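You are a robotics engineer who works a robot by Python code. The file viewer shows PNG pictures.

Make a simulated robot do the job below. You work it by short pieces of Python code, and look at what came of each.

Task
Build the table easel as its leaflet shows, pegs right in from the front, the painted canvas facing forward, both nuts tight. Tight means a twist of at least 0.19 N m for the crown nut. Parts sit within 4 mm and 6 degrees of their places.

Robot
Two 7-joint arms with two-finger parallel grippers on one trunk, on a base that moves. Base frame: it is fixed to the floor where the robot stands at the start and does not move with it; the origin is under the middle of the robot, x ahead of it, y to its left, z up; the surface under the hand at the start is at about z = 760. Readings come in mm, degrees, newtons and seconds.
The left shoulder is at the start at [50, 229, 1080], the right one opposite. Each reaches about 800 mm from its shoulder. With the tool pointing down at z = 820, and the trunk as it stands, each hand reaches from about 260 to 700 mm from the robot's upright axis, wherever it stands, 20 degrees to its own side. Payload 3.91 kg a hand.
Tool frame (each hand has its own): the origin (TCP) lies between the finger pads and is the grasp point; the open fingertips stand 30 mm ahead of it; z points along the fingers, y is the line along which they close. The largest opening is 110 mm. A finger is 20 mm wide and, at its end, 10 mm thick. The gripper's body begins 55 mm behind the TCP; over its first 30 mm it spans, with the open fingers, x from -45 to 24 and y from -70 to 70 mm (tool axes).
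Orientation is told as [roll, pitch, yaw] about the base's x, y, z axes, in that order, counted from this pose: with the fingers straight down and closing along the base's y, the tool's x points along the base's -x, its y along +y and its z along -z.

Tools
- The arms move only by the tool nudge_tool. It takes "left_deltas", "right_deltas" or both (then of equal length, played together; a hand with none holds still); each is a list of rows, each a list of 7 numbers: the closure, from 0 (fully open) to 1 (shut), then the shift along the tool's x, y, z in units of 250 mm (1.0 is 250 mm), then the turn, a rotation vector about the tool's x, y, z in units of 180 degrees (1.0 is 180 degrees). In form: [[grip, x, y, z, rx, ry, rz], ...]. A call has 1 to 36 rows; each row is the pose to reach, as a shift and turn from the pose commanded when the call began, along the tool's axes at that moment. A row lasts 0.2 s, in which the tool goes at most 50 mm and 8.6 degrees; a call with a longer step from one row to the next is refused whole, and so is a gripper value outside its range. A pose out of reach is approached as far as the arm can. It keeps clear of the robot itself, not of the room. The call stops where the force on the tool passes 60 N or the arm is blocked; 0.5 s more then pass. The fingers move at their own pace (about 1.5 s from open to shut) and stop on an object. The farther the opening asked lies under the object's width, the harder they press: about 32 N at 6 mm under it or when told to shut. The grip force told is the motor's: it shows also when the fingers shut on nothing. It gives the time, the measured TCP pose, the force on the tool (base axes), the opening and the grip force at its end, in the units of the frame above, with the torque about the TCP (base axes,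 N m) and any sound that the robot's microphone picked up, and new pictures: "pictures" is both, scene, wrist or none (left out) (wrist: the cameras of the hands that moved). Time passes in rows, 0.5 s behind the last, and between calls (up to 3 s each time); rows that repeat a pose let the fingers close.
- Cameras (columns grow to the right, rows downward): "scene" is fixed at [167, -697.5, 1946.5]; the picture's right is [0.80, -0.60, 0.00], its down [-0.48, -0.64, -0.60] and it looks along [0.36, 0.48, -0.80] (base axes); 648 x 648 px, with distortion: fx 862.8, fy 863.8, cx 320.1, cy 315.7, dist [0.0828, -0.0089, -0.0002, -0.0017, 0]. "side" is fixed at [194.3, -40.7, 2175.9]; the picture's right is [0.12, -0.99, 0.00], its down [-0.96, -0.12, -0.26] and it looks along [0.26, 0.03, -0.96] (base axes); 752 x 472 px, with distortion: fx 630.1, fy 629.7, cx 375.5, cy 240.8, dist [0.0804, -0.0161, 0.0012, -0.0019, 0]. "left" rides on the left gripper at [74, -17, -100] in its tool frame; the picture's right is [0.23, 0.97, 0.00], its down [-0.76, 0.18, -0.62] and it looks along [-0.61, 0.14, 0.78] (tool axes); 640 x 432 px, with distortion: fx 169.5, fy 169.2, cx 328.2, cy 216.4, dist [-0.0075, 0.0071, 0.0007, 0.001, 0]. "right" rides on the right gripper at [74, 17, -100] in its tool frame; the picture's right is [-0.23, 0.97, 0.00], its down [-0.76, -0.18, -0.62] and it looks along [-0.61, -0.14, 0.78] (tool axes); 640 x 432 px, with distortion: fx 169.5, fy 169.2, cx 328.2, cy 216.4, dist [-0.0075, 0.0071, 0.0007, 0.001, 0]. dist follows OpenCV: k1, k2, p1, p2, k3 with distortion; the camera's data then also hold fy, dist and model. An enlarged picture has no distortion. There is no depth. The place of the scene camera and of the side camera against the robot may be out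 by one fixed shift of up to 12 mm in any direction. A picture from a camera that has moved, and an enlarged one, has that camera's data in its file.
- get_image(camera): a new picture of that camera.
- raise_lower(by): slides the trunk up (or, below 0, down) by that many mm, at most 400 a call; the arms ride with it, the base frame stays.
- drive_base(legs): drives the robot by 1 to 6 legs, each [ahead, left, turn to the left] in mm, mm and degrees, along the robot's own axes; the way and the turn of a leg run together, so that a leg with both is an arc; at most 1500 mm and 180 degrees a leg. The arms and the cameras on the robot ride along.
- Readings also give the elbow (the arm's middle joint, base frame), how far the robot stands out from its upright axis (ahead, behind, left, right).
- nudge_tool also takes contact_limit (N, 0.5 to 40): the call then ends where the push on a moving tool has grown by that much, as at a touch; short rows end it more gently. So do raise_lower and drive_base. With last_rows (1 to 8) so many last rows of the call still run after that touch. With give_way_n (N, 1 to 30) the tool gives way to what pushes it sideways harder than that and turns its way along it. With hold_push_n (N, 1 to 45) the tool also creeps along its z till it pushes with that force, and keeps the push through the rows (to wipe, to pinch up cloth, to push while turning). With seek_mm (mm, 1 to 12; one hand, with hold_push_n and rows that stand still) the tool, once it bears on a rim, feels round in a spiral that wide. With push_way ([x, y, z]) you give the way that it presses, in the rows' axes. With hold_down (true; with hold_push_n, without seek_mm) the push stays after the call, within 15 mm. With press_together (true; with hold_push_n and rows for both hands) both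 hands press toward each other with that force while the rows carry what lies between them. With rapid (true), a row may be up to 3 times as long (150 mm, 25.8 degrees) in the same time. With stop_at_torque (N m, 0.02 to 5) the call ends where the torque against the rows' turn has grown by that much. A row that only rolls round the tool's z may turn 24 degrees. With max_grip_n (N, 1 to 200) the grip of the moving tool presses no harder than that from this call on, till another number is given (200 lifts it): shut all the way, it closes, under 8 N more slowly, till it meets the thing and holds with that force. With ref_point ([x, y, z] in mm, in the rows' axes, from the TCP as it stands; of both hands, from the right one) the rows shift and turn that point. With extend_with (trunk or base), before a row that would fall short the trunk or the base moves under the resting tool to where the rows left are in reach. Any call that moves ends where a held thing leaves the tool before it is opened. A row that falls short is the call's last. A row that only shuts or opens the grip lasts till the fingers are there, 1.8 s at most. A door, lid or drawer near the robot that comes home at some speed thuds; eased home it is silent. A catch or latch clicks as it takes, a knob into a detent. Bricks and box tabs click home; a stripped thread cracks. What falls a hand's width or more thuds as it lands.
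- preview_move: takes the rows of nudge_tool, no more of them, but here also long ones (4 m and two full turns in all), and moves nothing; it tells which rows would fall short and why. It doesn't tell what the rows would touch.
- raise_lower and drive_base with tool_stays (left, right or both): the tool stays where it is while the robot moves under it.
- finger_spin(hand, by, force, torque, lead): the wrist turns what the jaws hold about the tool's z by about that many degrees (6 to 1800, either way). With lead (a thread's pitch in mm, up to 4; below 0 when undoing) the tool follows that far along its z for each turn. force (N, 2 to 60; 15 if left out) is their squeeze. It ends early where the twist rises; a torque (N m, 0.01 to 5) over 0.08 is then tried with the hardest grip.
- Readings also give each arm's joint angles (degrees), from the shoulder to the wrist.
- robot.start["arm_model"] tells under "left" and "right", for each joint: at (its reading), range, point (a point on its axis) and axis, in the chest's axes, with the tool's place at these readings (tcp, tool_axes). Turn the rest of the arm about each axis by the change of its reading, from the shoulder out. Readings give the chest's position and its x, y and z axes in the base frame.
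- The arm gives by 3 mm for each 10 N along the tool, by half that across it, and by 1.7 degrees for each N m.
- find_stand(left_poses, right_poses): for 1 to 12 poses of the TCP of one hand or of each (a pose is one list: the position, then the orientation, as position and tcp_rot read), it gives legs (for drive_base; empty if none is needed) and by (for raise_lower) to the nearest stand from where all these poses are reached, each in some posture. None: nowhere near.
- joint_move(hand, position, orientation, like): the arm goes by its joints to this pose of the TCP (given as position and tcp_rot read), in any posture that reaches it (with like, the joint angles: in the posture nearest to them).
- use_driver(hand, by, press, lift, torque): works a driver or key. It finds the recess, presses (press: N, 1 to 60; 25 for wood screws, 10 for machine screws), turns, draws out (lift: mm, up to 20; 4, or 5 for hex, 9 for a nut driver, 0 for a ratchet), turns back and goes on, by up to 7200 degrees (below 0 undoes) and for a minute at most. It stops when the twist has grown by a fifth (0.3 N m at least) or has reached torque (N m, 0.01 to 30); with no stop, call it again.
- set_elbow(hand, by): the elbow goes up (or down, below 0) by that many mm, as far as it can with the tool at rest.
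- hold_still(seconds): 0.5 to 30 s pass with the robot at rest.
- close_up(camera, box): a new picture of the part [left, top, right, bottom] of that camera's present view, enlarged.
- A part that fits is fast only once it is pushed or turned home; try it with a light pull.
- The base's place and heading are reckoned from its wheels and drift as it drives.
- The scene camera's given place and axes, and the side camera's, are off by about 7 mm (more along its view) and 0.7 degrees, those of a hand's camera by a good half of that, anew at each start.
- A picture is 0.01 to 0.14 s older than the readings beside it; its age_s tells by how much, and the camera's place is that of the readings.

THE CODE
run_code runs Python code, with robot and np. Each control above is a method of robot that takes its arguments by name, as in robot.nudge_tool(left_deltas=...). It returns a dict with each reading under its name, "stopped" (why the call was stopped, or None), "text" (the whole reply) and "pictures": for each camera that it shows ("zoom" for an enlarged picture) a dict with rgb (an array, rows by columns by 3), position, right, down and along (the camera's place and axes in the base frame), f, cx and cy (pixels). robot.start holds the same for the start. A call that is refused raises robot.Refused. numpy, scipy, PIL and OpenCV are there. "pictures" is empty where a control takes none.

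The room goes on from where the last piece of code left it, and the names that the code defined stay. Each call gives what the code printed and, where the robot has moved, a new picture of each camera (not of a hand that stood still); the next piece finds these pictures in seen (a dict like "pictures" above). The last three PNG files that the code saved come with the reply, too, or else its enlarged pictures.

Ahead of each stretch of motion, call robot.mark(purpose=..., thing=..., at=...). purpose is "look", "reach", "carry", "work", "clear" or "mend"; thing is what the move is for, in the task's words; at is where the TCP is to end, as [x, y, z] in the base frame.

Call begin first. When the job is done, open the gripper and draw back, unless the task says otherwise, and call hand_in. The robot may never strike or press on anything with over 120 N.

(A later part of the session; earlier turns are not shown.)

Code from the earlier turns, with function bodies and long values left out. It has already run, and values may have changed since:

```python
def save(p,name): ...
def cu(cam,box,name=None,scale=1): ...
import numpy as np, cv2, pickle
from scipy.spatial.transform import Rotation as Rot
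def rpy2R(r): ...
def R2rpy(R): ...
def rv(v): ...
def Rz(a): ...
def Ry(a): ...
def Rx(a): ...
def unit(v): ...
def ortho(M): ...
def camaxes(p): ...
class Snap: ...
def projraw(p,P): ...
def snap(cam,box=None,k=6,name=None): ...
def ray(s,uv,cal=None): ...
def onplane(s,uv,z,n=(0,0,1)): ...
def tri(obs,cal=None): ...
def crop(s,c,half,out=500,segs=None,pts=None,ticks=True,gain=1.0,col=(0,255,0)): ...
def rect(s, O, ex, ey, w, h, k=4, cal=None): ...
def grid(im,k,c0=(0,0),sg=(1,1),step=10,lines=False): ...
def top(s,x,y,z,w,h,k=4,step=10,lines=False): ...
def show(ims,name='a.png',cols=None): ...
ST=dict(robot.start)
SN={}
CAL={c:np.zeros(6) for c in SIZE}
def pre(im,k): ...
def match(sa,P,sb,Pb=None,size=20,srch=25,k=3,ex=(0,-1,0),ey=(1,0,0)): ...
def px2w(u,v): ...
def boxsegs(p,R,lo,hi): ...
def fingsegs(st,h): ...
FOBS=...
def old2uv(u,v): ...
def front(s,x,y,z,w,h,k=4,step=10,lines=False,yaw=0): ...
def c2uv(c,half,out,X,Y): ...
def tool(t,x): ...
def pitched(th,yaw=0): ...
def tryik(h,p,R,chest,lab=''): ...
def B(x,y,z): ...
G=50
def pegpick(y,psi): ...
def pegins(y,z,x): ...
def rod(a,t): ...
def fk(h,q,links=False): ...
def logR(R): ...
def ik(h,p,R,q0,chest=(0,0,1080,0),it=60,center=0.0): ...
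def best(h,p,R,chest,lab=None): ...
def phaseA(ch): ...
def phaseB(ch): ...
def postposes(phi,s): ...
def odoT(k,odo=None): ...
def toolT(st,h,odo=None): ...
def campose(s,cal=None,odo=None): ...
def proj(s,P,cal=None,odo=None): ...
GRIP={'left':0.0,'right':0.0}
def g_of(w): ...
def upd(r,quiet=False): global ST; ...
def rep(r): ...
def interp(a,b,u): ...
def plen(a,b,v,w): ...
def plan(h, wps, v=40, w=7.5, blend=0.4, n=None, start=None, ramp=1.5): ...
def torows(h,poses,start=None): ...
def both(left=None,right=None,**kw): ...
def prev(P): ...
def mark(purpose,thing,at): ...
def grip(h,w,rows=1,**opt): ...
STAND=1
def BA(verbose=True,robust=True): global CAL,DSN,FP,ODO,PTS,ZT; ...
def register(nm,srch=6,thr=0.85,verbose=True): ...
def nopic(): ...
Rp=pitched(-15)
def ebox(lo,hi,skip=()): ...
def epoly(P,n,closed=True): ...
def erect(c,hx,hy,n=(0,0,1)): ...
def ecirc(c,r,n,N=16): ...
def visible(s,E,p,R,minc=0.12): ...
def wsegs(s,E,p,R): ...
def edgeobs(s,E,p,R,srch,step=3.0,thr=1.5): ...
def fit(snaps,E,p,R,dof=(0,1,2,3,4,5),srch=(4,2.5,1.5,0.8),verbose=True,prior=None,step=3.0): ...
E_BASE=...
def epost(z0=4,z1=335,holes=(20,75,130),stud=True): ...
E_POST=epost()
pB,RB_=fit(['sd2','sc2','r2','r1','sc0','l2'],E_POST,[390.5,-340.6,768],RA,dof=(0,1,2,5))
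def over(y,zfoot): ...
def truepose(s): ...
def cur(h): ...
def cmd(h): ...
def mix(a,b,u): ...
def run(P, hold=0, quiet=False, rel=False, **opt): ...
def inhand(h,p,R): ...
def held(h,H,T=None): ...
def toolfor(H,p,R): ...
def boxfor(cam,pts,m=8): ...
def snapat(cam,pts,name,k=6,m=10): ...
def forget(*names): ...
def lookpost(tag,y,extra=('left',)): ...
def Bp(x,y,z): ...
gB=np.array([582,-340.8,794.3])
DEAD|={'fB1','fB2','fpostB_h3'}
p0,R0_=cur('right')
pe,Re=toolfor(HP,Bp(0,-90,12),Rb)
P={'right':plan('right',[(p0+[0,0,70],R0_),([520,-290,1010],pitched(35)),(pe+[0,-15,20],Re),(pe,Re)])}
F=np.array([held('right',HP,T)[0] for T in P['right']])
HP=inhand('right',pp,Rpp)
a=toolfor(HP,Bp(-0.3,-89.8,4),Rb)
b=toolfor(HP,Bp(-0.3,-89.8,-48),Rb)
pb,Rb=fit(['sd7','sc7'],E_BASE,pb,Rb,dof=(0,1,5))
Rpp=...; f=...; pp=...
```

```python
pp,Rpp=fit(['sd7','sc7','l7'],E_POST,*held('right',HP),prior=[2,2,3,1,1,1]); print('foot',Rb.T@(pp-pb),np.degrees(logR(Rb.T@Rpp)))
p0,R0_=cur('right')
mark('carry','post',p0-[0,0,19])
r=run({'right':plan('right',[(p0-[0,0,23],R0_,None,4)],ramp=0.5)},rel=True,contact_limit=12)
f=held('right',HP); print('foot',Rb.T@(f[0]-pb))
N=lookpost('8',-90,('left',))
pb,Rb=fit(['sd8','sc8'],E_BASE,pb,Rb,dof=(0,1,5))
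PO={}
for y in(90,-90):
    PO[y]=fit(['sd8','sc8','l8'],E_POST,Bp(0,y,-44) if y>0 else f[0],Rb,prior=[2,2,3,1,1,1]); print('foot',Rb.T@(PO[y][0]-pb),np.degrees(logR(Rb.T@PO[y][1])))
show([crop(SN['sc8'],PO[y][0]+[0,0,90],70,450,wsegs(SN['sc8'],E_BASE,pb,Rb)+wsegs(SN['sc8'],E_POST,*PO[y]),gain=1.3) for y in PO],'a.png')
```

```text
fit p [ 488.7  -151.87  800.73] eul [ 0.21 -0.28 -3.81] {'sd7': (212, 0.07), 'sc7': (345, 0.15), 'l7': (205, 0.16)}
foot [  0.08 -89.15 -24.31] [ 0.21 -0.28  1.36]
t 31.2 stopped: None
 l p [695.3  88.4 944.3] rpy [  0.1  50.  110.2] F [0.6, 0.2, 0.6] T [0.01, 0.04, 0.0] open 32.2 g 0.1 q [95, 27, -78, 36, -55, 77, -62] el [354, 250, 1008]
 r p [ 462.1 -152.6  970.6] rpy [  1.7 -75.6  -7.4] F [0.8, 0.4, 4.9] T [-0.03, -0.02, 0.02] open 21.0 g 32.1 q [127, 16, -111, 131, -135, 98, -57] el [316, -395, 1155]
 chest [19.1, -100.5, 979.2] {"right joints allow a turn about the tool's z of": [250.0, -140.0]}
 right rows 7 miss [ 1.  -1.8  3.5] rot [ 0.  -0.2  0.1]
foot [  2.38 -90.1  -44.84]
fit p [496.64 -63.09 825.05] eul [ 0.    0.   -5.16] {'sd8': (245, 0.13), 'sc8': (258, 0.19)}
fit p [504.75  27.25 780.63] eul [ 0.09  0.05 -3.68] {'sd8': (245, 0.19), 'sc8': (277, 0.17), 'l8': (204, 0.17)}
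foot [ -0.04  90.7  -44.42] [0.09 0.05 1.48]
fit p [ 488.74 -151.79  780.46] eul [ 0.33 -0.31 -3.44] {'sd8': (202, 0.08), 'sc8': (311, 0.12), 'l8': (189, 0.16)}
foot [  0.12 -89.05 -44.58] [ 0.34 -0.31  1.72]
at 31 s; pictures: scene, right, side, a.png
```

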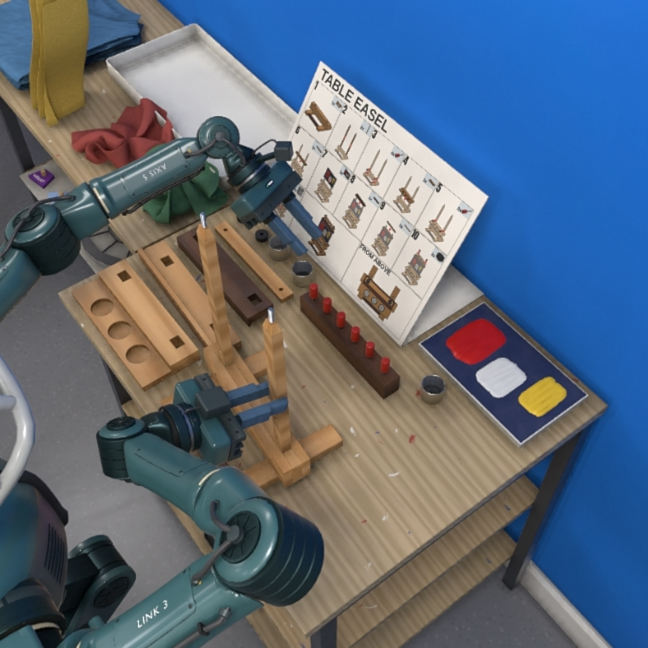

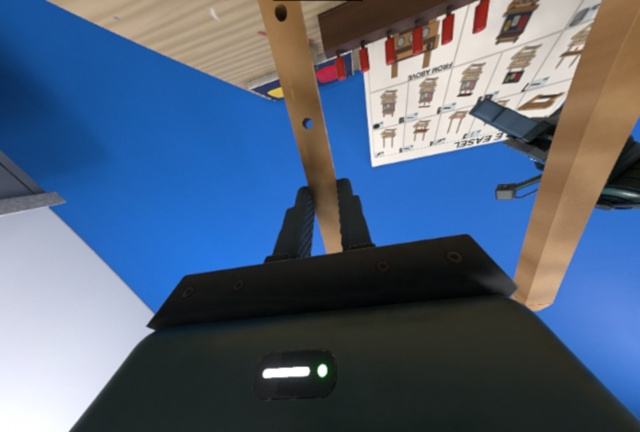

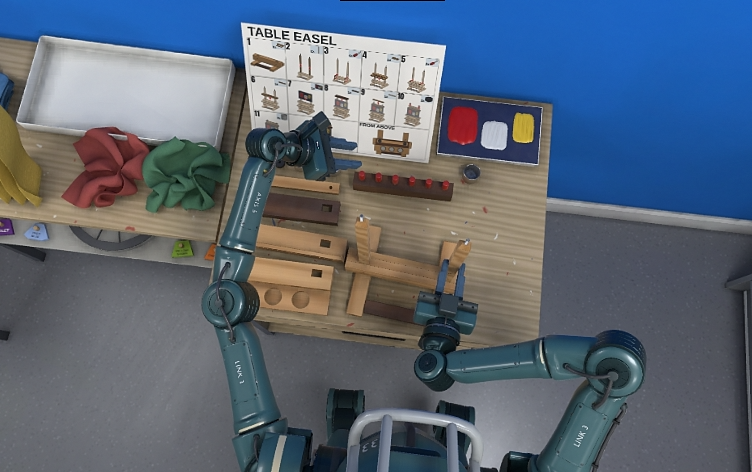

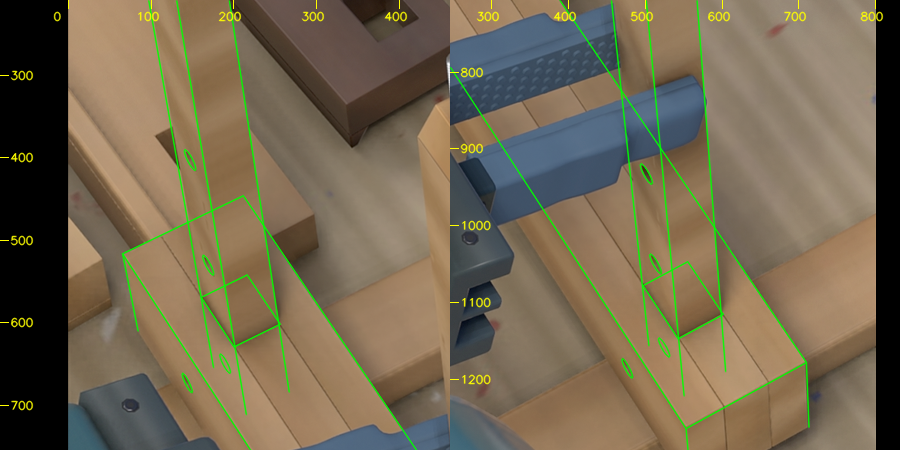

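```python
pb=np.array([496.7,-62.7,824.6])
def pegins(y,z,x,rho=0,G=50):
    R=Rb@Rx(rho)@pitched(90-G); return Bp(x-15,y,0)*[1,1,0]+[0,0,z]-R[:,2]*20,R
for ch in [(20,-100,980,0),(20,-100,1060,0),(20,-100,900,0)]:
  print(ch)
  for h in('left','right'):
    for y in(90,-90):
        print(h,y,[(rho,[int(best(h,*pegins(y,z,x,rho),ch)) for z,x in((800.5,-80),(855.5,-66),(910.5,-66))]) for rho in(-30,-15,0,15,30)])
ch=(20,-100,980,0)
for y in(-131,-93,-55,-17): print('R',y,[(psi,int(best('right',*pegpick(y,psi),ch))) for psi in(40,55,70,85)])
for y in(59,21,-17,-55,-93): print('L',y,[(psi,int(best('left',*pegpick(y,-psi),ch))) for psi in(40,55,70,85)])
best('left',*pegins(90,800.5,-80),ch,'l'); best('right',*pegins(-90,800.5,-80),ch,'r')
print(pegins(90,800.5,-80,30))
nopic()
```

```text
(20, -100, 980, 0)
left 90 [(-30, [-18, 0, 2]), (-15, [-21, 0, 3]), (0, [-6, 2, 5]), (15, [2, 4, 7]), (30, [6, 8, 10])]
left -90 [(-30, [8, 10, 12]), (-15, [13, 16, 18]), (0, [20, 22, 24]), (15, [17, 20, 22]), (30, [9, 11, 13])]
right 90 [(-30, [-61, -51, -40]), (-15, [-24, -21, -7]), (0, [8, 10, 11]), (15, [16, 17, 18]), (30, [22, 24, 25])]
right -90 [(-30, [17, 20, 22]), (-15, [17, 18, 21]), (0, [9, 12, 14]), (15, [3, 5, 8]), (30, [-10, 0, 2])]
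(20, -100, 1060, 0)
left 90 [(-30, [3, 2, 0]), (-15, [2, 1, 0]), (0, [3, 2, 2]), (15, [6, 5, 4]), (30, [11, 10, 8])]
left -90 [(-30, [4, 12, 10]), (-15, [17, 16, 15]), (0, [23, 22, 22]), (15, [15, 17, 19]), (30, [8, 9, 10])]
right 90 [(-30, [-74, -65, -55]), (-15, [-38, -30, -21]), (0, [9, 9, 10]), (15, [15, 17, 17]), (30, [16, 22, 24])]
right -90 [(-30, [14, 17, 19]), (-15, [20, 19, 18]), (0, [13, 12, 11]), (15, [7, 6, 5]), (30, [-32, 2, 0])]
(20, -100, 900, 0)
left 90 [(-30, [-17, 3, 9]), (-15, [-9, 5, 11]), (0, [0, 7, 13]), (15, [3, 9, 15]), (30, [6, 11, 16])]
left -90 [(-30, [8, 13, 18]), (-15, [14, 20, 25]), (0, [21, 26, 27]), (15, [20, 23, 23]), (30, [11, 14, 16])]
right 90 [(-30, [-50, -39, -41]), (-15, [-21, 4, 4]), (0, [9, 11, 12]), (15, [17, 19, 20]), (30, [23, 25, 26])]
right -90 [(-30, [21, 22, 20]), (-15, [17, 22, 22]), (0, [11, 16, 21]), (15, [4, 10, 15]), (30, [-9, 4, 9])]
R -131 [(40, 47), (55, 46), (70, 40), (85, -8)]
R -93 [(40, 42), (55, 41), (70, 35), (85, -12)]
R -55 [(40, 36), (55, 35), (70, 29), (85, -17)]
R -17 [(40, 29), (55, 29), (70, 22), (85, -25)]
L 59 [(40, 56), (55, 59), (70, 40), (85, -14)]
L 21 [(40, 54), (55, 56), (70, 43), (85, -9)]
L -17 [(40, 53), (55, 52), (70, 44), (85, -7)]
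L -55 [(40, 49), (55, 48), (70, 41), (85, -7)]
L -93 [(40, 44), (55, 43), (70, 37), (85, -10)]
l             l margin   -7 q [ 100.   47. -105.  144. -132.   84.  -82.] elbow [ 293.  343. 1013.] wrist [281.  47. 961.]
r             r margin   10 q [ 111.   15. -110.  134. -119.   89.  -52.] elbow [ 358. -390. 1081.] wrist [ 260. -132.  961.]
(array([396.69,  29.01, 813.77]), array([[-0.73,  0.08,  0.67],
       [ 0.39,  0.86,  0.32],
       [-0.56,  0.5 , -0.66]]))
at 31 s; pictures: z.png
```

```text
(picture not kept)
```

```python
lib=r'''
def ecyl(s,p,R,z0,z1,r):
    c=R.T@(campose(s)[0]-p); d=np.hypot(c[0],c[1]); E=[]
    if d<r*1.05: return E
    a0=np.arctan2(c[1],c[0]); da=np.arccos(r/d)
    for a in(a0-da,a0+da):
        q=np.array([r*np.cos(a),r*np.sin(a),0]); n=unit(c-q-[0,0,(z0+z1)/2]); E.append((q+[0,0,z0],q+[0,0,z1],n,n))
    return E
def bpts(lo,hi,st=10):
    ax=[np.linspace(a,b,max(2,int(np.ceil((b-a)/st))+1)) for a,b in zip(lo,hi)]
    G=np.stack(np.meshgrid(*ax,indexing='ij'),-1).reshape(-1,3)
    return G[((G==np.array(lo))|(G==np.array(hi))).any(1)]
def handpts(h,o):
    F=np.vstack([bpts((-10,o/2,5),(10,o/2+12,31),7),bpts((-10,o/2,-30),(10,o/2+18,5)),bpts((-14,o/2-2,-55),(14,o/2+20,-30))]); F=np.vstack([F,F*[1,-1,1]])
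    sy=-17 if h=='left' else 17
    a=np.arange(16)*np.pi/8; Wc=np.vstack([np.c_[42*np.cos(a),42*np.sin(a),np.full(16,z)] for z in(-105,-120,-135,-150)])
    C=np.vstack([bpts((64,sy-17,-126),(98,sy+17,-92),12),np.linspace((30,0,-140),(75,sy,-112),6)])
    return {'fing':F,'body':np.vstack([bpts((-45,-60,-100),(24,60,-55),12),Wc]),'cam':C}
def bdist(P,ob):
    p,R,lo,hi=ob; q=(P-p)@R; d=np.maximum(np.array(lo)-q,q-np.array(hi))
    return np.linalg.norm(np.maximum(d,0),axis=1)+np.minimum(d.max(1),0)
def chestnow():
    Ro,to=odoT(STAND); c=Ro@np.array(ST['chest position'])+to; ax=Ro@np.array(ST['chest axes'][0]); return (*c,np.degrees(np.arctan2(ax[1],ax[0])))
def check(h,poses,part=None,skip=(),thr=25,chest=None,q0=None,start=None):
    q=np.array(ST[h+'_joint angles'] if q0 is None else q0,float); ch=chestnow() if chest is None else chest; out={}; mm=999; me=0
    last=(cur(h) if start is None else start)+(GRIP[h],)
    for i,T in enumerate(poses):
        q,e,m,J=ik(h,T[0],T[1],q,ch,12,0.05); mm=min(mm,m); me=max(me,e)
        for u in(0.5,1):
            p,R,g=interp(last,T,u); G={k:(p+v@R.T,0) for k,v in handpts(h,max(110*(1-g),HELDW.get(h,0))).items()}
            if part is not None: G['part']=(p+part@R.T,0)
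            if u==1: G['wrist']=(J[5:6],60); G['fore']=(np.linspace(J[3],J[5],15),45); G['elbow']=(J[3:4],65); G['upper']=(np.linspace(J[1],J[3],10),55)
            for on,ob in OBST.items():
                if on in skip: continue
                for k,(P,r) in G.items():
                    if (k,on) in skip: continue
                    d=bdist(P,ob).min()-r
                    if d<thr and d<out.get((k,on),(999,))[0]: out[(k,on)]=(round(d),i)
        last=T
    print(h,len(poses),'rows; ik margin %.0f err %.1f'%(mm,me),'q',q.round(0),'el',J[3].round(0),{f'{k}/{o}':v for (k,o),v in sorted(out.items(),key=lambda kv:kv[1])})
    return q
HELDW={}
I3=np.eye(3); Z3=np.zeros(3)
def setbase():
    OBST['beam']=(pb,Rb,(-22,-130,-44),(22,130,0))
    for n,y in(('L',90),('R',-90)):
        OBST['post'+n]=(pb,Rb,(-8,y-11,0),(8,y+11,305)); OBST['stud'+n]=(pb,Rb,(-3,y-3,305),(3,y+3,328)); OBST['foot'+n]=(pb,Rb,(-115,y-18,-64),(90,y+18,-44))
'''
open('lib11.py','w').write(lib); exec(lib)
OBST={'table':(Z3,I3,(364,-372,730),(962,1500,760.3)),'wall':(Z3,I3,(963,-2000,0),(1100,2000,3000)),'leaflet':(np.array([770,120,762.]),Ry(30),(-2,-211,0),(4,211,305)),'lfoot':(Z3,I3,(770,-91,760),(950,331,765)),
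'rack':(Z3,I3,(686,-151,760),(717,79,799.5)),'cup1':(Z3,I3,(712,189,760),(751,228,793)),'cup2':(Z3,I3,(710,113,760),(749,152,793)),'cup3':(Z3,I3,(732,-210,760),(771,-171,793)),
'tray':(Z3,I3,(384,96,760),(494,346,788)),'ledge':(np.array([548,212.5,760]),Rz(-2.9),(-33,-138,0),(20,138,30)),'clamp':(Z3,I3,(592,102,760),(646,339,786)),'crown':(Z3,I3,(668,110,760),(694,331,773)),'nut1':(Z3,I3,(714,307,760),(741,334,776)),'nut2':(Z3,I3,(714,246,760),(741,273,776)),'canvas':(Z3,I3,(795,-346,760),(945,-106,775))}
setbase()
RP=np.diag([1,-1,-1.])
def epeg(s,p,R,pin=None,head=(-24,-2)):
    E=ecyl(s,p,R,head[0],head[1],7)
    if pin: E+=ecyl(s,p,R,pin[0],pin[1],3)
    return E
PEG={}
for i in range(6):
    p=np.array([701.6,59-38*i,808.5]); NM=['sd2','sc2','l2','r0','l0']
    if i<2: NM.remove('r0')
    if i>3: NM.remove('l0')
    E={n:epeg(SN[n],p,RP)+ecirc((0,0,-26),6.6,(0,0,-1))*0 for n in NM}
    PEG[i]=fit(NM,E,p,RP,dof=(0,1),srch=(2,1,.6),step=1.5)[0]; OBST[f'peg{i}']=(PEG[i],I3,(-7,-7,0),(7,7,26))
p=PEG[0]; sg=lambda n: wsegs(SN[n],epeg(SN[n],p,RP,(0,9),(-26,0))+ecirc((0,0,-26),7,(0,0,-1))+ecirc((0,0,0),7,(0,0,-1))+ecirc((0,0,9),4,(0,0,-1)),p,RP)
show([crop(SN[n],p+[0,0,8],25,380,sg(n),gain=1.5) for n in('sc2','l0','l2')],'a.png')
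```

```text
fit p [700.39  59.03 808.5 ] eul [180.   0.   0.] {'sd2': (28, 0.06), 'sc2': (28, 0.24), 'l2': (28, 0.04), 'l0': (28, 0.26)}
fit p [700.49  21.06 808.5 ] eul [180.   0.   0.] {'sd2': (28, 0.07), 'sc2': (28, 0.09), 'l2': (28, 0.12), 'l0': (28, 0.26)}
fit p [700.39 -16.9  808.5 ] eul [180.   0.   0.] {'sd2': (28, 0.03), 'sc2': (28, 0.1), 'l2': (28, 0.16), 'r0': (28, 0.26), 'l0': (28, 0.28)}
fit p [700.58 -54.8  808.5 ] eul [180.   0.   0.] {'sd2': (28, 0.02), 'sc2': (28, 0.08), 'l2': (28, 0.16), 'r0': (28, 0.24), 'l0': (28, 0.27)}
fit p [700.55 -92.73 808.5 ] eul [180.   0.   0.] {'sd2': (28, 0.03), 'sc2': (28, 0.1), 'l2': (28, 0.16), 'r0': (28, 0.28)}
fit p [ 700.52 -130.78  808.5 ] eul [180.   0.   0.] {'sd2': (28, 0.03), 'sc2': (28, 0.11), 'l2': (28, 0.31), 'r0': (28, 0.24)}
at 31 s; pictures: a.png
```

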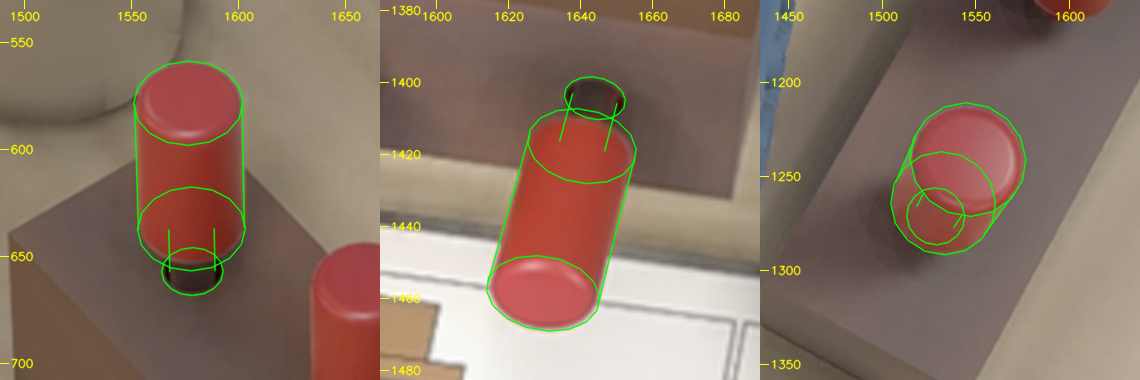

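```python
def pick(i,psi):
    R=pitched(-G,psi+180); return PEG[i]+[0,0,16.3]-R[:,2]*20,R
p0,R0_=cur('right'); pr,Rr=pick(5,60); pl,Rl=pick(0,-70)
GRIP['right']=g_of(40)
WR=[(p0-R0_[:,2]*45,R0_,40),([490,-270,950],pitched(30,-40),36),([630,-240,930],pitched(-20,-90),32),(pr+[0,0,50],Rr,30),(pr+[0,0,25],Rr,30,15)]
WL=[(pl+[0,0,60],Rl,30),(pl+[0,0,25],Rl,30,15)]
P=both(right=WR,left=WL)
for h in P: check(h,P[h])
print(np.degrees(np.linalg.norm(logR(Rr@R0_.T))))
WR=[(p0-R0_[:,2]*45,R0_,40),([500,-280,950],mix((p0,R0_),(pr,Rr),0.35)[1],36),([630,-240,930],mix((p0,R0_),(pr,Rr),0.75)[1],32),(pr+[0,0,50],Rr,30),(pr+[0,0,25],Rr,30,15)]
P=both(right=WR,left=WL)
for h in P: check(h,P[h])
prev(P)
GRIP['right']=1.0
nopic()
```

```text
left 26 rows; ik margin 35 err 0.0 q [ 87.  29. -80.  43. -55.  68. -64.] el [349. 260. 967.] {'fing/peg0': (6, 24), 'fing/peg1': (20, 25)}
right 26 rows; ik margin 9 err 0.0 q [ 93.  22. -95.  57. -58.  44. -37.] el [ 364. -427.  993.] {'cam/postR': (-6, 12), 'wrist/postR': (-1, 10), 'fing/postR': (2, 3), 'fing/peg5': (5, 25), 'body/postR': (6, 8), 'wrist/studR': (8, 10), 'fore/postR': (14, 10), 'fing/peg4': (17, 25), 'fore/studR': (23, 10)}
150.9483754261452
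left 24 rows; ik margin 35 err 0.0 q [ 87.  29. -80.  43. -55.  68. -64.] el [349. 260. 967.] {'fing/peg0': (6, 22), 'fing/peg1': (20, 23)}
right 24 rows; ik margin 8 err 0.0 q [ 88.  22. -84.  57. -69.  49. -34.] el [ 364. -427.  971.] {'fing/postR': (1, 3), 'cam/postR': (5, 11), 'fing/peg5': (5, 23), 'fing/peg4': (17, 23)}
{'left': 24, 'right': 24} every row is in reach
at 31 s; pictures: scene, side, z.png
```

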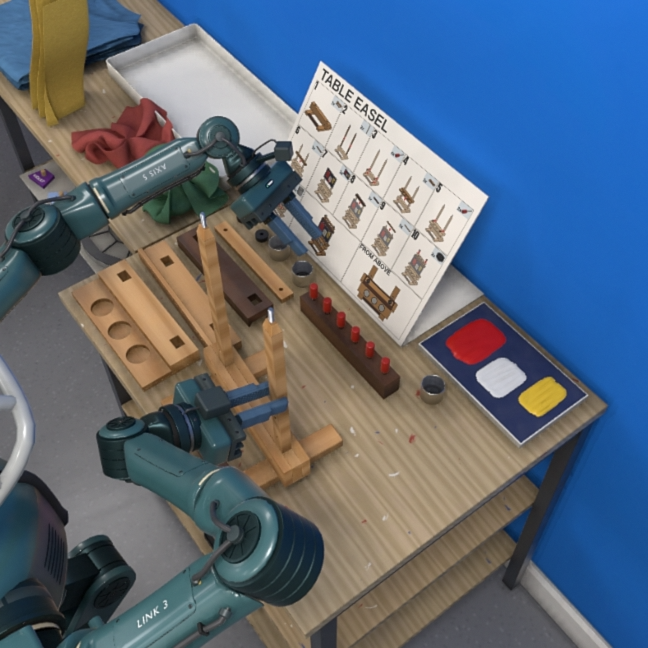

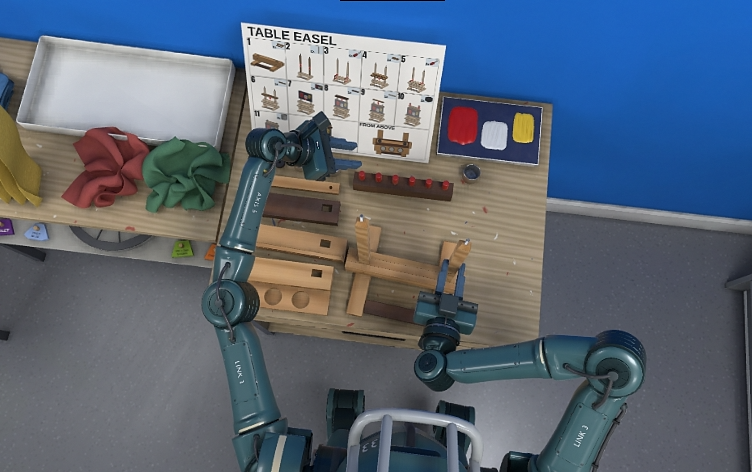

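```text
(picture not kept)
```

```python
GRIP['right']=g_of(42)
WR=[(p0-R0_[:,2]*62,R0_,42),([470,-320,950],mix((p0,R0_),(pr,Rr),0.3)[1],36),([630,-270,930],mix((p0,R0_),(pr,Rr),0.72)[1],32),(pr+[0,0,50],Rr,30),(pr+[0,0,25],Rr,30,15)]
P=both(right=WR,left=WL)
for h in P: check(h,P[h])
mark('clear','post',p0-R0_[:,2]*60)
grip('right',42,quiet=True) if False else None
GRIP['right']=1.0
r=robot.nudge_tool(right_deltas=[[g_of(42),0,0,0,0,0,0]]); GRIP['right']=g_of(42); upd(r,True)
mark('reach','peg',pr)
r=run(P)
snap('left',[150,0,640,260],6,'l9'); snap('right',[0,0,500,260],6,'r9')
for n in('l9','r9'): register(n)
BA()
nopic()
```

```text
left 25 rows; ik margin 35 err 0.0 q [ 87.  29. -80.  43. -55.  68. -64.] el [349. 260. 967.] {'fing/peg0': (6, 23), 'fing/peg1': (20, 24)}
right 25 rows; ik margin 4 err 0.1 q [ 89.  22. -86.  57. -68.  48. -34.] el [ 364. -427.  974.] {'fing/peg5': (5, 24), 'fing/postR': (7, 0), 'fing/peg4': (17, 24)}
t 37.9 stopped: None
 l p [695.9  74.  863.4] rpy [  0.2  50.1 110.1] F [-0.7, 0.6, -0.6] T [-0.04, 0.0, 0.0] open 30.6 g 0.1 q [86, 29, -78, 42, -56, 68, -64] el [350, 261, 966]
 r p [ 693.9 -142.9  861.5] rpy [   0.2   49.8 -119.9] F [0.1, -0.1, -0.4] T [-0.03, -0.04, -0.02] open 30.5 g 0.1 q [90, 22, -89, 57, -65, 47, -35] el [364, -425, 980]
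 chest [20.4, -100.2, 980.2] {"left joints allow a turn about the tool's z of": [110.0, -250.0], "right joints allow a turn about the tool's z of": [240.0, -140.0]}
 left rows 25 miss [0.8 0.6 0.7] rot [-0.1  0.1 -0. ]
 right rows 25 miss [ 1.   1.1 -1.2] rot [-0.2 -0.  -0. ]
l9 8 {'t5': [-1.7, -2.7], 't6': [-1.8, -3.1], 't8': [-1.9, -2.9], 't9': [-2.1, -3.2], 't10': [-2.0, -3.0], 't15': [-1.8, -2.6], 't17': [-1.8, -3.0], 'fcanv_wh': [-1.3, -3.4]}
r9 6 {'t4': [1.7, -1.7], 't14': [1.2, -1.8], 't19': [1.7, -2.0], 'fcrownL': [1.8, -4.4], 'fcrownR': [1.6, -2.5], 'fcanv_wh': [1.1, -1.0]}
scene [-2.36 -2.14 -1.38  0.48 -0.48  0.27] sd [1.59 1.65 1.6  0.07 0.07 0.06]
side [-4.87 -1.25 13.77 -0.37 -0.   -0.1 ] sd [2.51 2.75 1.63 0.11 0.11 0.07]
left [ 2.43 -0.09  6.67 -0.27  0.12  0.62] sd [0.19 0.35 0.76 0.06 0.04 0.06]
right [ 1.92 -1.28  4.06  0.07  0.18 -0.19] sd [0.21 0.33 0.73 0.06 0.05 0.06]
ZT 759.81 +-0.63 FP [-0.18  1.14  1.35] [0.13 0.31 0.48] ODO {0: array([0., 0., 0.]), 1: array([-0.62, -1.37,  0.02])}
sd0 24 rms 0.3 max 1.4 t13; sc0 23 rms 0.4 max 1.9 t10; r0 21 rms 0.2 max 0.8 t17; l1 16 rms 0.2 max 0.3 t12; l0 19 rms 0.2 max 1.0 t10; r1 18 rms 0.2 max 0.9 t8; r9 6 rms 0.1 max 0.2 t19; l2 17 rms 0.2 max 0.7 fcanv_yel; r2 9 rms 0.2 max 0.5 t10; r3 5 rms 0.1 max 0.2 t5; l4 13 rms 0.2 max 0.5 t10; l6 10 rms 0.3 max 0.6 fcanv_wh; l9 8 rms 0.3 max 0.6 t17; sd1 1 rms 0.4 max 0.5 fA3; F 12 rms 2.0 max 5.4 
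{('left', 0.0): array([-0.  , -0.2 , -0.03, -0.01,  0.03,  0.02]), ('left', 3.5): array([ 0.22, -0.2 , -0.25, -0.01,  0.02,  0.02]), ('left', 7.7): array([-0.  , -0.57,  0.2 ,  0.02, -0.01,  0.02]), ('left', 13.4): array([-0.02, -0.58,  0.13,  0.03, -0.01,  0.01]), ('left', 27.0): array([-0.05, -0.56,  0.23,  0.02, -0.01, -0.  ]), ('left', 37.9): array([-1.81,  0.51,  0.05, -0.02, -0.05, -0.05]), ('right', 0.0): array([ 0.05,  0.72, -0.26, -0.04, -0.01,  0.05]), ('right', 3.5): array([ 0.6 ,  0.16,  0.15, -0.01,  0.06, -0.03]), ('right', 7.7): array([ 0.26, -0.57,  0.  ,  0.02,  0.04, -0.03]), ('right', 9.8): array([-0.76, -0.2 ,  0.08,  0.02, -0.05, -0.  ]), ('right', 37.9): array([-0.87,  0.18, -0.24,  0.01, -0.06, -0.01])}
at 38 s; pictures: scene, right, left, side, z.png
```

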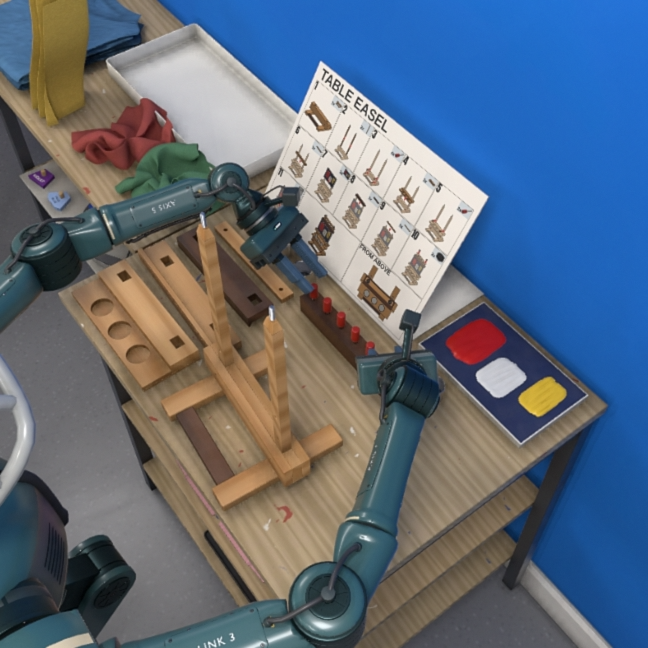

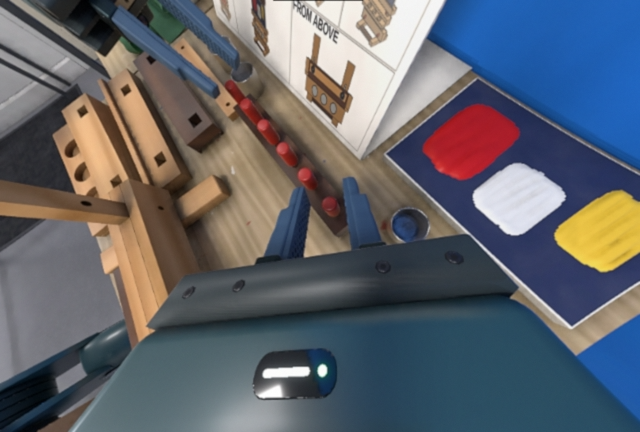

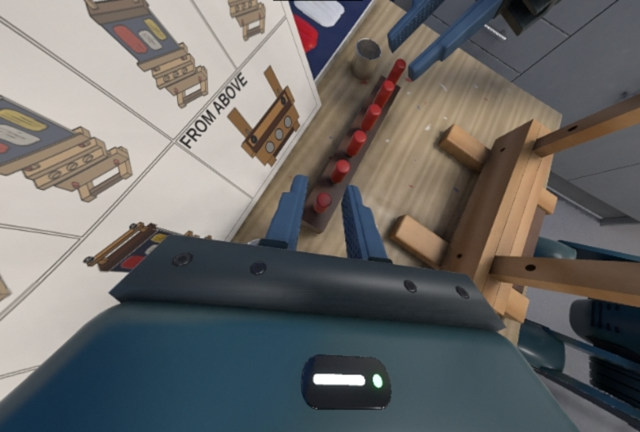

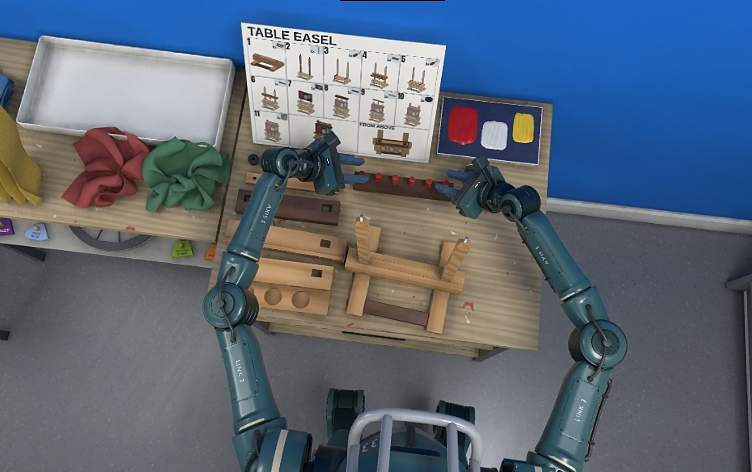

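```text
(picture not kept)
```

```python
src=open('lib7.py').read().replace("ds[k]/np.array([.5,.5,.5,.06,.06,.06])","ds[k]/np.array([.9,.9,.8,.1,.1,.1])"); open('lib7.py','w').write(src)
_dead=set(DEAD); exec(src); DEAD=_dead
BA()
def fitpegs(ids,NM):
    for i in ids:
        p=np.r_[PEG[i][:2],ZT+48.5]
        E={n:epeg(SN[n],p,RP) for n in NM}
        PEG[i]=fit(NM,E,p,RP,dof=(0,1),srch=(2,1,.6),step=1.5)[0]
fitpegs(range(6),['sd2','sc2','l9','r9'])
ims=[]
for h,n,i in(('left','l9',0),('right','r9',5)):
    p=PEG[i]; print(h,cur(h)[0],toolT(ST,h)[0],'peg in tool',inhand(h,p+[0,0,16],RP)[0])
    st=dict(ST); tp,tR=cur(h); o=ST[h+'_opening']/2+FP[1]
    sg=wsegs(SN[n],epeg(SN[n],p,RP,None,(-26,0))+ecirc((0,0,-26),7,(0,0,-1)),p,RP)
    for sy in(-1,1): sg+=[(tp+tR@np.array(a),tp+tR@np.array(b)) for a,b in(((-9.8,sy*o,30+FP[2]),(9.8,sy*o,30+FP[2])),((9.8,sy*o,30+FP[2]),(9.8,sy*o,-20)))]
    ims.append(crop(SN[n],p+[0,0,30],45,550,sg,gain=1.6))
show(ims,'a.png')
```

```text
scene [-2.1  -1.99 -2.17  0.5  -0.48  0.3 ] sd [1.76 1.72 2.09 0.07 0.08 0.08]
side [-4.22 -1.62 12.66 -0.37 -0.03 -0.08] sd [2.65 2.86 2.11 0.12 0.12 0.09]
left [ 2.44  0.26  6.08 -0.29  0.13  0.62] sd [0.22 0.42 0.93 0.07 0.06 0.07]
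right [ 1.88 -0.95  3.67  0.08  0.2  -0.18] sd [0.24 0.41 0.92 0.08 0.07 0.07]
ZT 760.24 +-0.86 FP [-0.18  1.17  0.84] [0.13 0.37 0.57] ODO {0: array([0., 0., 0.]), 1: array([-0.34, -1.56, -0.  ])}
sd0 24 rms 0.3 max 1.4 t13; sc0 23 rms 0.3 max 1.8 t10; r0 21 rms 0.2 max 0.7 t17; l1 16 rms 0.1 max 0.3 fA2; l0 19 rms 0.2 max 0.9 t10; r1 18 rms 0.2 max 0.8 t8; r9 6 rms 0.1 max 0.1 t14; l2 17 rms 0.2 max 0.5 fcanv_yel; r2 9 rms 0.2 max 0.6 t10; r3 5 rms 0.1 max 0.2 t5; l4 13 rms 0.2 max 0.5 t10; l6 10 rms 0.2 max 0.5 fcanv_wh; l9 8 rms 0.2 max 0.4 t17; sd1 1 rms 0.4 max 0.5 fA3; F 12 rms 1.9 max 5.0 
{('left', 0.0): array([-0.01, -0.26, -0.01, -0.02,  0.03,  0.04]), ('left', 3.5): array([ 0.4 , -0.43, -0.3 , -0.01,  0.03,  0.03]), ('left', 7.7): array([-0.03, -0.91,  0.34,  0.03, -0.01,  0.03]), ('left', 13.4): array([-0.03, -0.95,  0.28,  0.03, -0.02,  0.03]), ('left', 27.0): array([-0.06, -0.91,  0.41,  0.03, -0.02,  0.01]), ('left', 37.9): array([-1.9 ,  0.46, -0.03, -0.01, -0.05, -0.06]), ('right', 0.0): array([ 0.01,  0.96, -0.34, -0.03, -0.02,  0.06]), ('right', 3.5): array([ 0.6 ,  0.06,  0.09, -0.01,  0.07, -0.04]), ('right', 7.7): array([ 0.29, -0.83, -0.03,  0.01,  0.06, -0.04]), ('right', 9.8): array([-0.67, -0.44,  0.05,  0.02, -0.04, -0.01]), ('right', 37.9): array([-1.22, -0.19, -0.28,  0.03, -0.08, -0.03])}
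fit p [700.58  58.74 808.74] eul [180.   0.   0.] {'sd2': (28, 0.07), 'sc2': (28, 0.23), 'l9': (28, 0.09), 'r9': (28, 0.26)}
fit p [700.75  20.81 808.74] eul [180.   0.   0.] {'sd2': (28, 0.08), 'sc2': (28, 0.1), 'l9': (28, 0.12), 'r9': (28, 0.17)}
fit p [700.73 -17.14 808.74] eul [180.   0.   0.] {'sd2': (28, 0.02), 'sc2': (28, 0.06), 'l9': (28, 0.14), 'r9': (28, 0.13)}
fit p [700.8  -55.09 808.74] eul [180.   0.   0.] {'sd2': (28, 0.02), 'sc2': (28, 0.07), 'l9': (28, 0.13), 'r9': (28, 0.11)}
fit p [700.82 -93.03 808.74] eul [180.   0.   0.] {'sd2': (28, 0.03), 'sc2': (28, 0.05), 'l9': (28, 0.14), 'r9': (28, 0.08)}
fit p [ 700.82 -131.09  808.74] eul [180.   0.   0.] {'sd2': (28, 0.04), 'sc2': (28, 0.04), 'l9': (28, 0.2), 'r9': (28, 0.06)}
left [697.58  75.2  862.99] [696.07  73.83 863.4 ] peg in tool [-18.74   2.75  37.2 ]
right [ 693.05 -142.11  862.06] [ 693.96 -143.07  861.5 ] peg in tool [-19.86   1.17  34.32]
at 38 s; pictures: a.png
```

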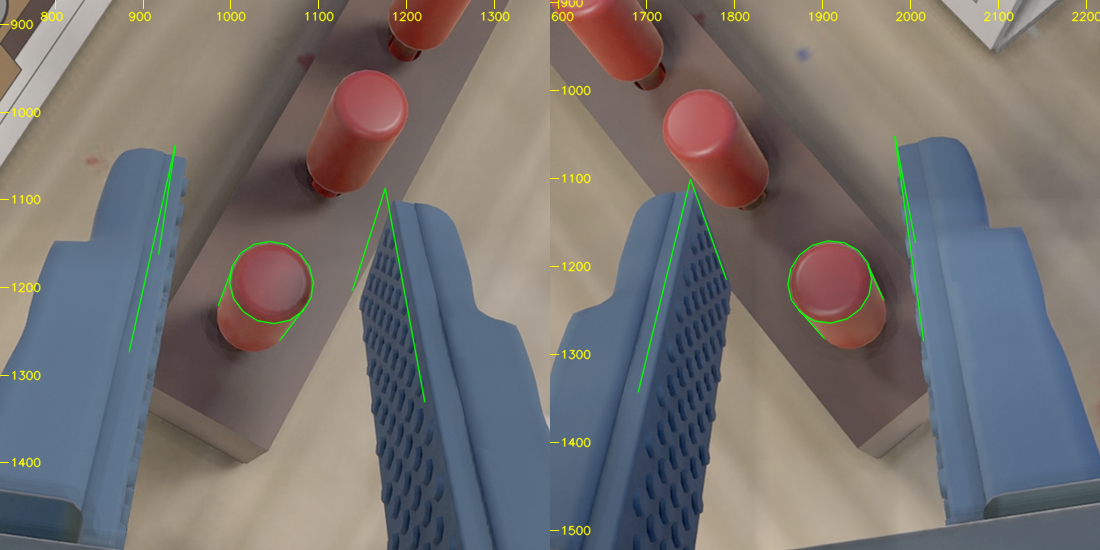

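```python
ims=[]
for n,h in(('l0','left'),('l9','left'),('r0','right'),('r9','right')):
    s=SN[n]; tp,tR=truepose(s); o=s.st[h+'_opening']/2+FP[1]
    for sy in(-1,1):
        sg=[(tp+tR@np.array(a),tp+tR@np.array(b)) for a,b in(((-9.8,sy*o,30+FP[2]),(9.8,sy*o,30+FP[2])),((9.8,sy*o,30+FP[2]),(9.8,sy*o,-20)),((-9.8,sy*o,30+FP[2]),(-9.8,sy*o,-20)))]
        ims.append(crop(s,tp+tR@np.array([3,sy*o,26]),16,340,sg,gain=1.8))
show(ims,'a.png',4)
```

```text
at 38 s; pictures: a.png
```

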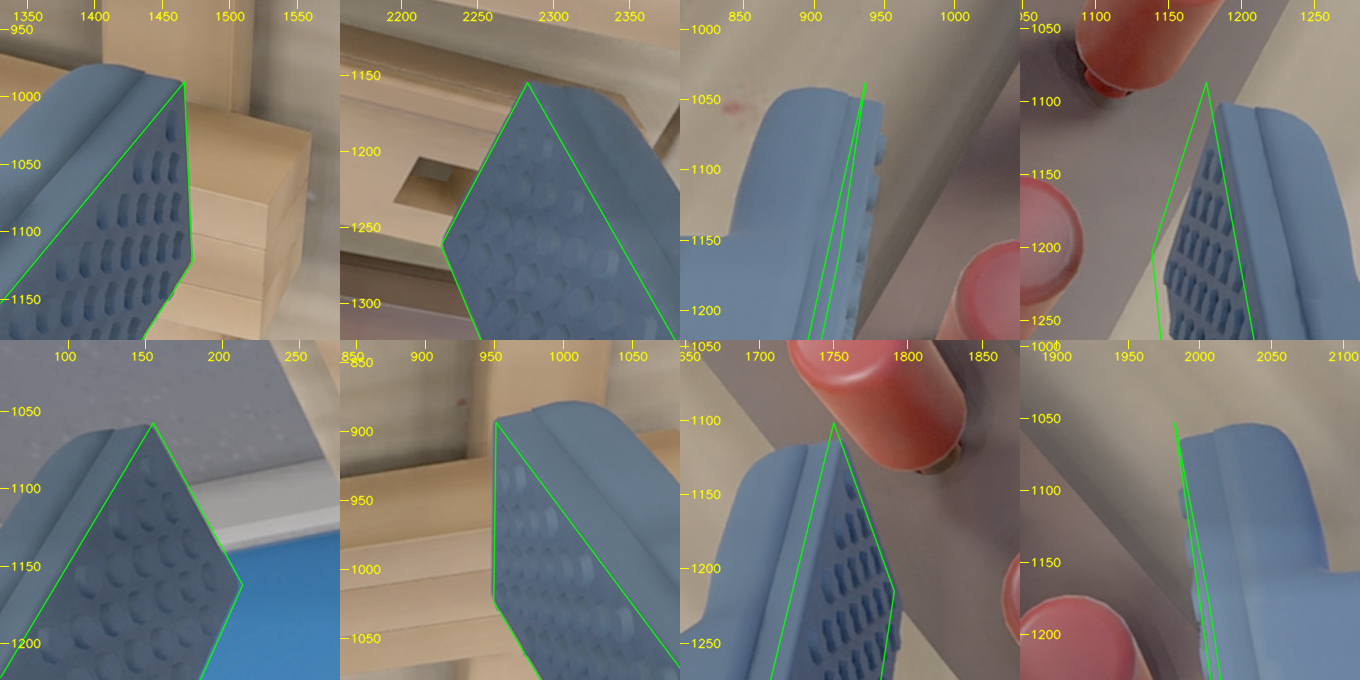

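```python
for n,s in SN.items():
    if s.cam in('left','right'):
        p=np.array(s.st[s.cam+'_position']); R=rpy2R(s.st[s.cam+'_tcp_rot'])
        print(n,s.st['t'],(R.T@(s.p0-p)).round(2),Rot.from_matrix(R.T@s.R0).as_euler('zyx',degrees=True).round(2), s.f)
r=robot.get_image(camera='left'); print(r['text'],{k:v for k,v in r.items() if k not in('pictures','text')}); print({k:v for k,v in r['pictures']['left'].items() if k!='rgb'},SN['l9'].p0,ST['left_position'],ST['left_tcp_rot'])
a=seen['left']; print({k:v for k,v in a.items() if k!='rgb'})
nopic()
```

```text
l0 0.0 [ 74.63 -17.5  -98.53] [ 73.44 -37.42 -10.11] 1015.7360000000001
r0 0.0 [ 74.13  17.14 -99.37] [106.46 -37.36  10.28] 1017.0250000000002
rF 0.0 [ 74.13  17.14 -99.37] [106.46 -37.36  10.28] 508.79375000000005
lF 0.0 [ 74.63 -17.5  -98.53] [ 73.44 -37.42 -10.11] 508.79375000000005
l1 3.5 [ 73.6  -16.53 -99.53] [ 73.37 -37.42 -10.18] 1015.4833333333332
r1 3.5 [ 73.83  16.45 -99.97] [106.62 -37.37  10.37] 1016.9875000000001
l2 7.7 [  73.57  -18.7  -101.53] [ 73.29 -37.46 -10.33] 1016.0541666666664
r2 7.7 [ 72.52  17.63 -99.89] [106.66 -37.32  10.28] 1016.2833333333334
r3 9.8 [  73.63   18.43 -101.  ] [106.63 -37.41  10.22] 1016.7450000000001
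l4 13.4 [  73.55  -18.61 -101.55] [ 73.33 -37.47 -10.33] 1018.0875
r4 13.4 [ 73.82  17.32 -99.71] [106.63 -37.4   10.21] 1014.4166666666666
l6 27.0 [  73.61  -18.57 -101.48] [ 73.33 -37.48 -10.33] 1018.0875
l7 29.4 [  73.55  -18.61 -101.55] [ 73.32 -37.47 -10.34] 1018.0875
l8 31.2 [  73.57  -18.7  -101.53] [ 73.31 -37.46 -10.34] 1018.0875
l9 37.9 [ 73.52 -16.   -99.67] [ 73.33 -37.47 -10.25] 1016.7450000000001
r9 37.9 [ 72.76  17.83 -99.91] [106.68 -37.49  10.39] 1016.0208333333334
taken {'stopped': None, 'taken': ''}
{'position': array([701.7, 108.5, 983.7]), 'right': array([-0.86, -0.47,  0.18]), 'down': array([-0.5 ,  0.85, -0.18]), 'along': array([-0.06, -0.25, -0.97]), 'f': 169.5, 'cx': 328.2, 'cy': 216.4, 'fy': 169.2, 'dist': array([-0.01,  0.01,  0.  ,  0.  ,  0.  ]), 'model': 'radial', 'age_s': 0.049} [701.7 108.5 983.7] [696.4, 75.4, 863.4] [0.2, 50.1, 110.1]
{'position': array([701.7, 108.5, 983.7]), 'right': array([-0.86, -0.47,  0.18]), 'down': array([-0.5 ,  0.85, -0.18]), 'along': array([-0.06, -0.25, -0.97]), 'f': 169.5, 'cx': 328.2, 'cy': 216.4, 'fy': 169.2, 'dist': array([-0.01,  0.01,  0.  ,  0.  ,  0.  ]), 'model': 'radial', 'age_s': 0.049}
at 38 s; pictures: z.png
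```

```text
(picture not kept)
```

```python
lib=r'''
HN={'left':(np.array([73.6,-17.3,-100.1]),Rot.from_euler('zyx',[73.37,-37.42,-10.26],degrees=True).as_matrix()),'right':(np.array([73.6,17.3,-100.1]),Rot.from_euler('zyx',[106.63,-37.42,10.26],degrees=True).as_matrix())}
def fixsnap(s):
    if s.cam not in HN or hasattr(s,'T'): return s
    h=s.cam; a=(np.array(s.st[h+'_position'],float),rpy2R(s.st[h+'_tcp_rot']))
    Rc=s.R0@HN[h][1].T; R=mix(a,(a[0],Rc),0.5)[1]; p=(a[0]+s.p0-R@HN[h][0])/2
    s.T=(p,R); s.p0=p+R@HN[h][0]; s.R0=R@HN[h][1]; return s
if '_snap' not in globals(): _snap=snap
def snap(cam,box=None,k=6,name=None): return fixsnap(_snap(cam,box,k,name))
def snapT(s,h,odo=None):
    if s.cam!=h: return toolT(s.st,h,odo)
    Ro,to=odoT(s.st.get('stand',0),odo); return Ro@s.T[0]+to,Ro@s.T[1]
def truepose(s):
    p,R=snapT(s,s.cam); c1,R1=campose(s); c0,R0_=campose(s,CAL)
    D=R1@R0_.T; return c1+D@(p-c0),D@R
def cur(h):
    for s in reversed(list(SN.values())):
        if s.cam==h and s.st.get('stand',0)==STAND and np.allclose(s.st[h+'_position'],ST[h+'_position'],atol=0.05): return truepose(s)
    return toolT(ST,h)
'''
open('lib12.py','w').write(lib); exec(lib)
for s in SN.values(): fixsnap(s)
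src=open('lib7.py').read().replace("p,R=toolT(s.st,h,odo)","p,R=snapT(s,h,odo)").replace("[.9,.9,.8,.1,.1,.1]","[.5,.5,.5,.06,.06,.06]"); open('lib7.py','w').write(src)
_dead=set(DEAD); exec(src); DEAD=_dead
FOBS+=[('l9','left',1,-1,(949,1052),2),('l9','left',1,1,(1186,1102),2),('l9','left',-1,1,(1146,1221),2),('r9','right',1,-1,(1756,1114),2),('r9','right',-1,-1,(1796,1228),2),('r9','right',1,1,(1985,1064),2)]
BA()
fitpegs(range(6),['sd2','sc2','l9','r9'])
for h,n,i in(('left','l9',0),('right','r9',5)):
    p=PEG[i]; print(h,cur(h)[0],toolT(ST,h)[0],'peg in tool',inhand(h,p+[0,0,16],RP)[0])
nopic()
```

```text
scene [-2.41 -2.29 -2.41  0.5  -0.47  0.29] sd [1.52 1.61 1.4  0.07 0.06 0.06]
side [-3.8  -1.37 12.35 -0.36 -0.05 -0.08] sd [2.49 2.71 1.45 0.11 0.1  0.07]
left [ 2.19 -0.78  5.75 -0.31  0.12  0.62] sd [0.16 0.34 0.55 0.05 0.04 0.06]
right [ 1.69 -1.08  3.27  0.05  0.16 -0.22] sd [0.18 0.31 0.54 0.06 0.05 0.06]
ZT 760.64 +-0.51 FP [-0.13  0.98 -0.78] [0.1  0.15 0.43] ODO {0: array([0., 0., 0.]), 1: array([-0.41, -0.81, -0.  ])}
sd0 24 rms 0.3 max 1.3 t13; sc0 23 rms 0.4 max 1.8 t10; r0 21 rms 0.2 max 0.8 t17; l1 16 rms 0.1 max 0.3 fA3; l0 19 rms 0.2 max 1.0 t10; r1 18 rms 0.2 max 0.9 t8; r9 6 rms 0.1 max 0.3 fcanv_wh; l2 17 rms 0.2 max 0.5 t17; r2 9 rms 0.3 max 0.5 t6; r3 5 rms 0.1 max 0.2 t8; l4 13 rms 0.2 max 0.5 t10; l6 10 rms 0.2 max 0.4 t10; l9 8 rms 0.2 max 0.4 t17; sd1 1 rms 0.4 max 0.4 fA3; F 18 rms 1.7 max 4.8 
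{('left', 0.0): array([ 0.05, -0.14,  0.14, -0.01,  0.01,  0.03]), ('left', 3.5): array([ 0.27,  0.31, -0.05, -0.02,  0.02, -0.01]), ('left', 7.7): array([ 0.02, -0.25, -0.09,  0.02,  0.01,  0.02]), ('left', 13.4): array([ 0.07, -0.25, -0.08,  0.02,  0.  ,  0.03]), ('left', 27.0): array([ 0.05, -0.24,  0.05,  0.02,  0.  ,  0.01]), ('left', 37.9): array([-0.86,  0.6 ,  0.27, -0.05, -0.05, -0.04]), ('right', 0.0): array([ 0.13,  0.4 , -0.11, -0.02,  0.  ,  0.01]), ('right', 3.5): array([-0.11,  0.19,  0.17, -0.01,  0.03, -0.05]), ('right', 7.7): array([ 0.27, -0.37,  0.4 ,  0.01,  0.03, -0.01]), ('right', 9.8): array([-0.41,  0.04, -0.27,  0.  , -0.03,  0.02]), ('right', 37.9): array([-0.51,  0.49, -0.14, -0.  , -0.05,  0.01])}
fit p [700.72  58.85 809.14] eul [180.   0.   0.] {'sd2': (28, 0.06), 'sc2': (28, 0.24), 'l9': (28, 0.07), 'r9': (28, 0.23)}
fit p [700.8   20.89 809.14] eul [180.   0.   0.] {'sd2': (28, 0.08), 'sc2': (28, 0.08), 'l9': (28, 0.05), 'r9': (28, 0.1)}
fit p [700.75 -17.06 809.14] eul [180.   0.   0.] {'sd2': (28, 0.02), 'sc2': (28, 0.06), 'l9': (28, 0.09), 'r9': (28, 0.08)}
fit p [700.79 -55.02 809.14] eul [180.   0.   0.] {'sd2': (28, 0.03), 'sc2': (28, 0.07), 'l9': (28, 0.09), 'r9': (28, 0.06)}
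fit p [700.79 -92.96 809.14] eul [180.   0.   0.] {'sd2': (28, 0.04), 'sc2': (28, 0.05), 'l9': (28, 0.1), 'r9': (28, 0.05)}
fit p [ 700.76 -131.02  809.14] eul [180.   0.   0.] {'sd2': (28, 0.04), 'sc2': (28, 0.06), 'l9': (28, 0.21), 'r9': (28, 0.04)}
left [695.9   75.24 862.66] [696.    74.59 863.4 ] peg in tool [-17.79   1.01  37.18]
right [ 693.15 -142.66  861.26] [ 693.88 -142.31  861.5 ] peg in tool [-18.61   0.74  33.93]
at 38 s; pictures: z.png
```

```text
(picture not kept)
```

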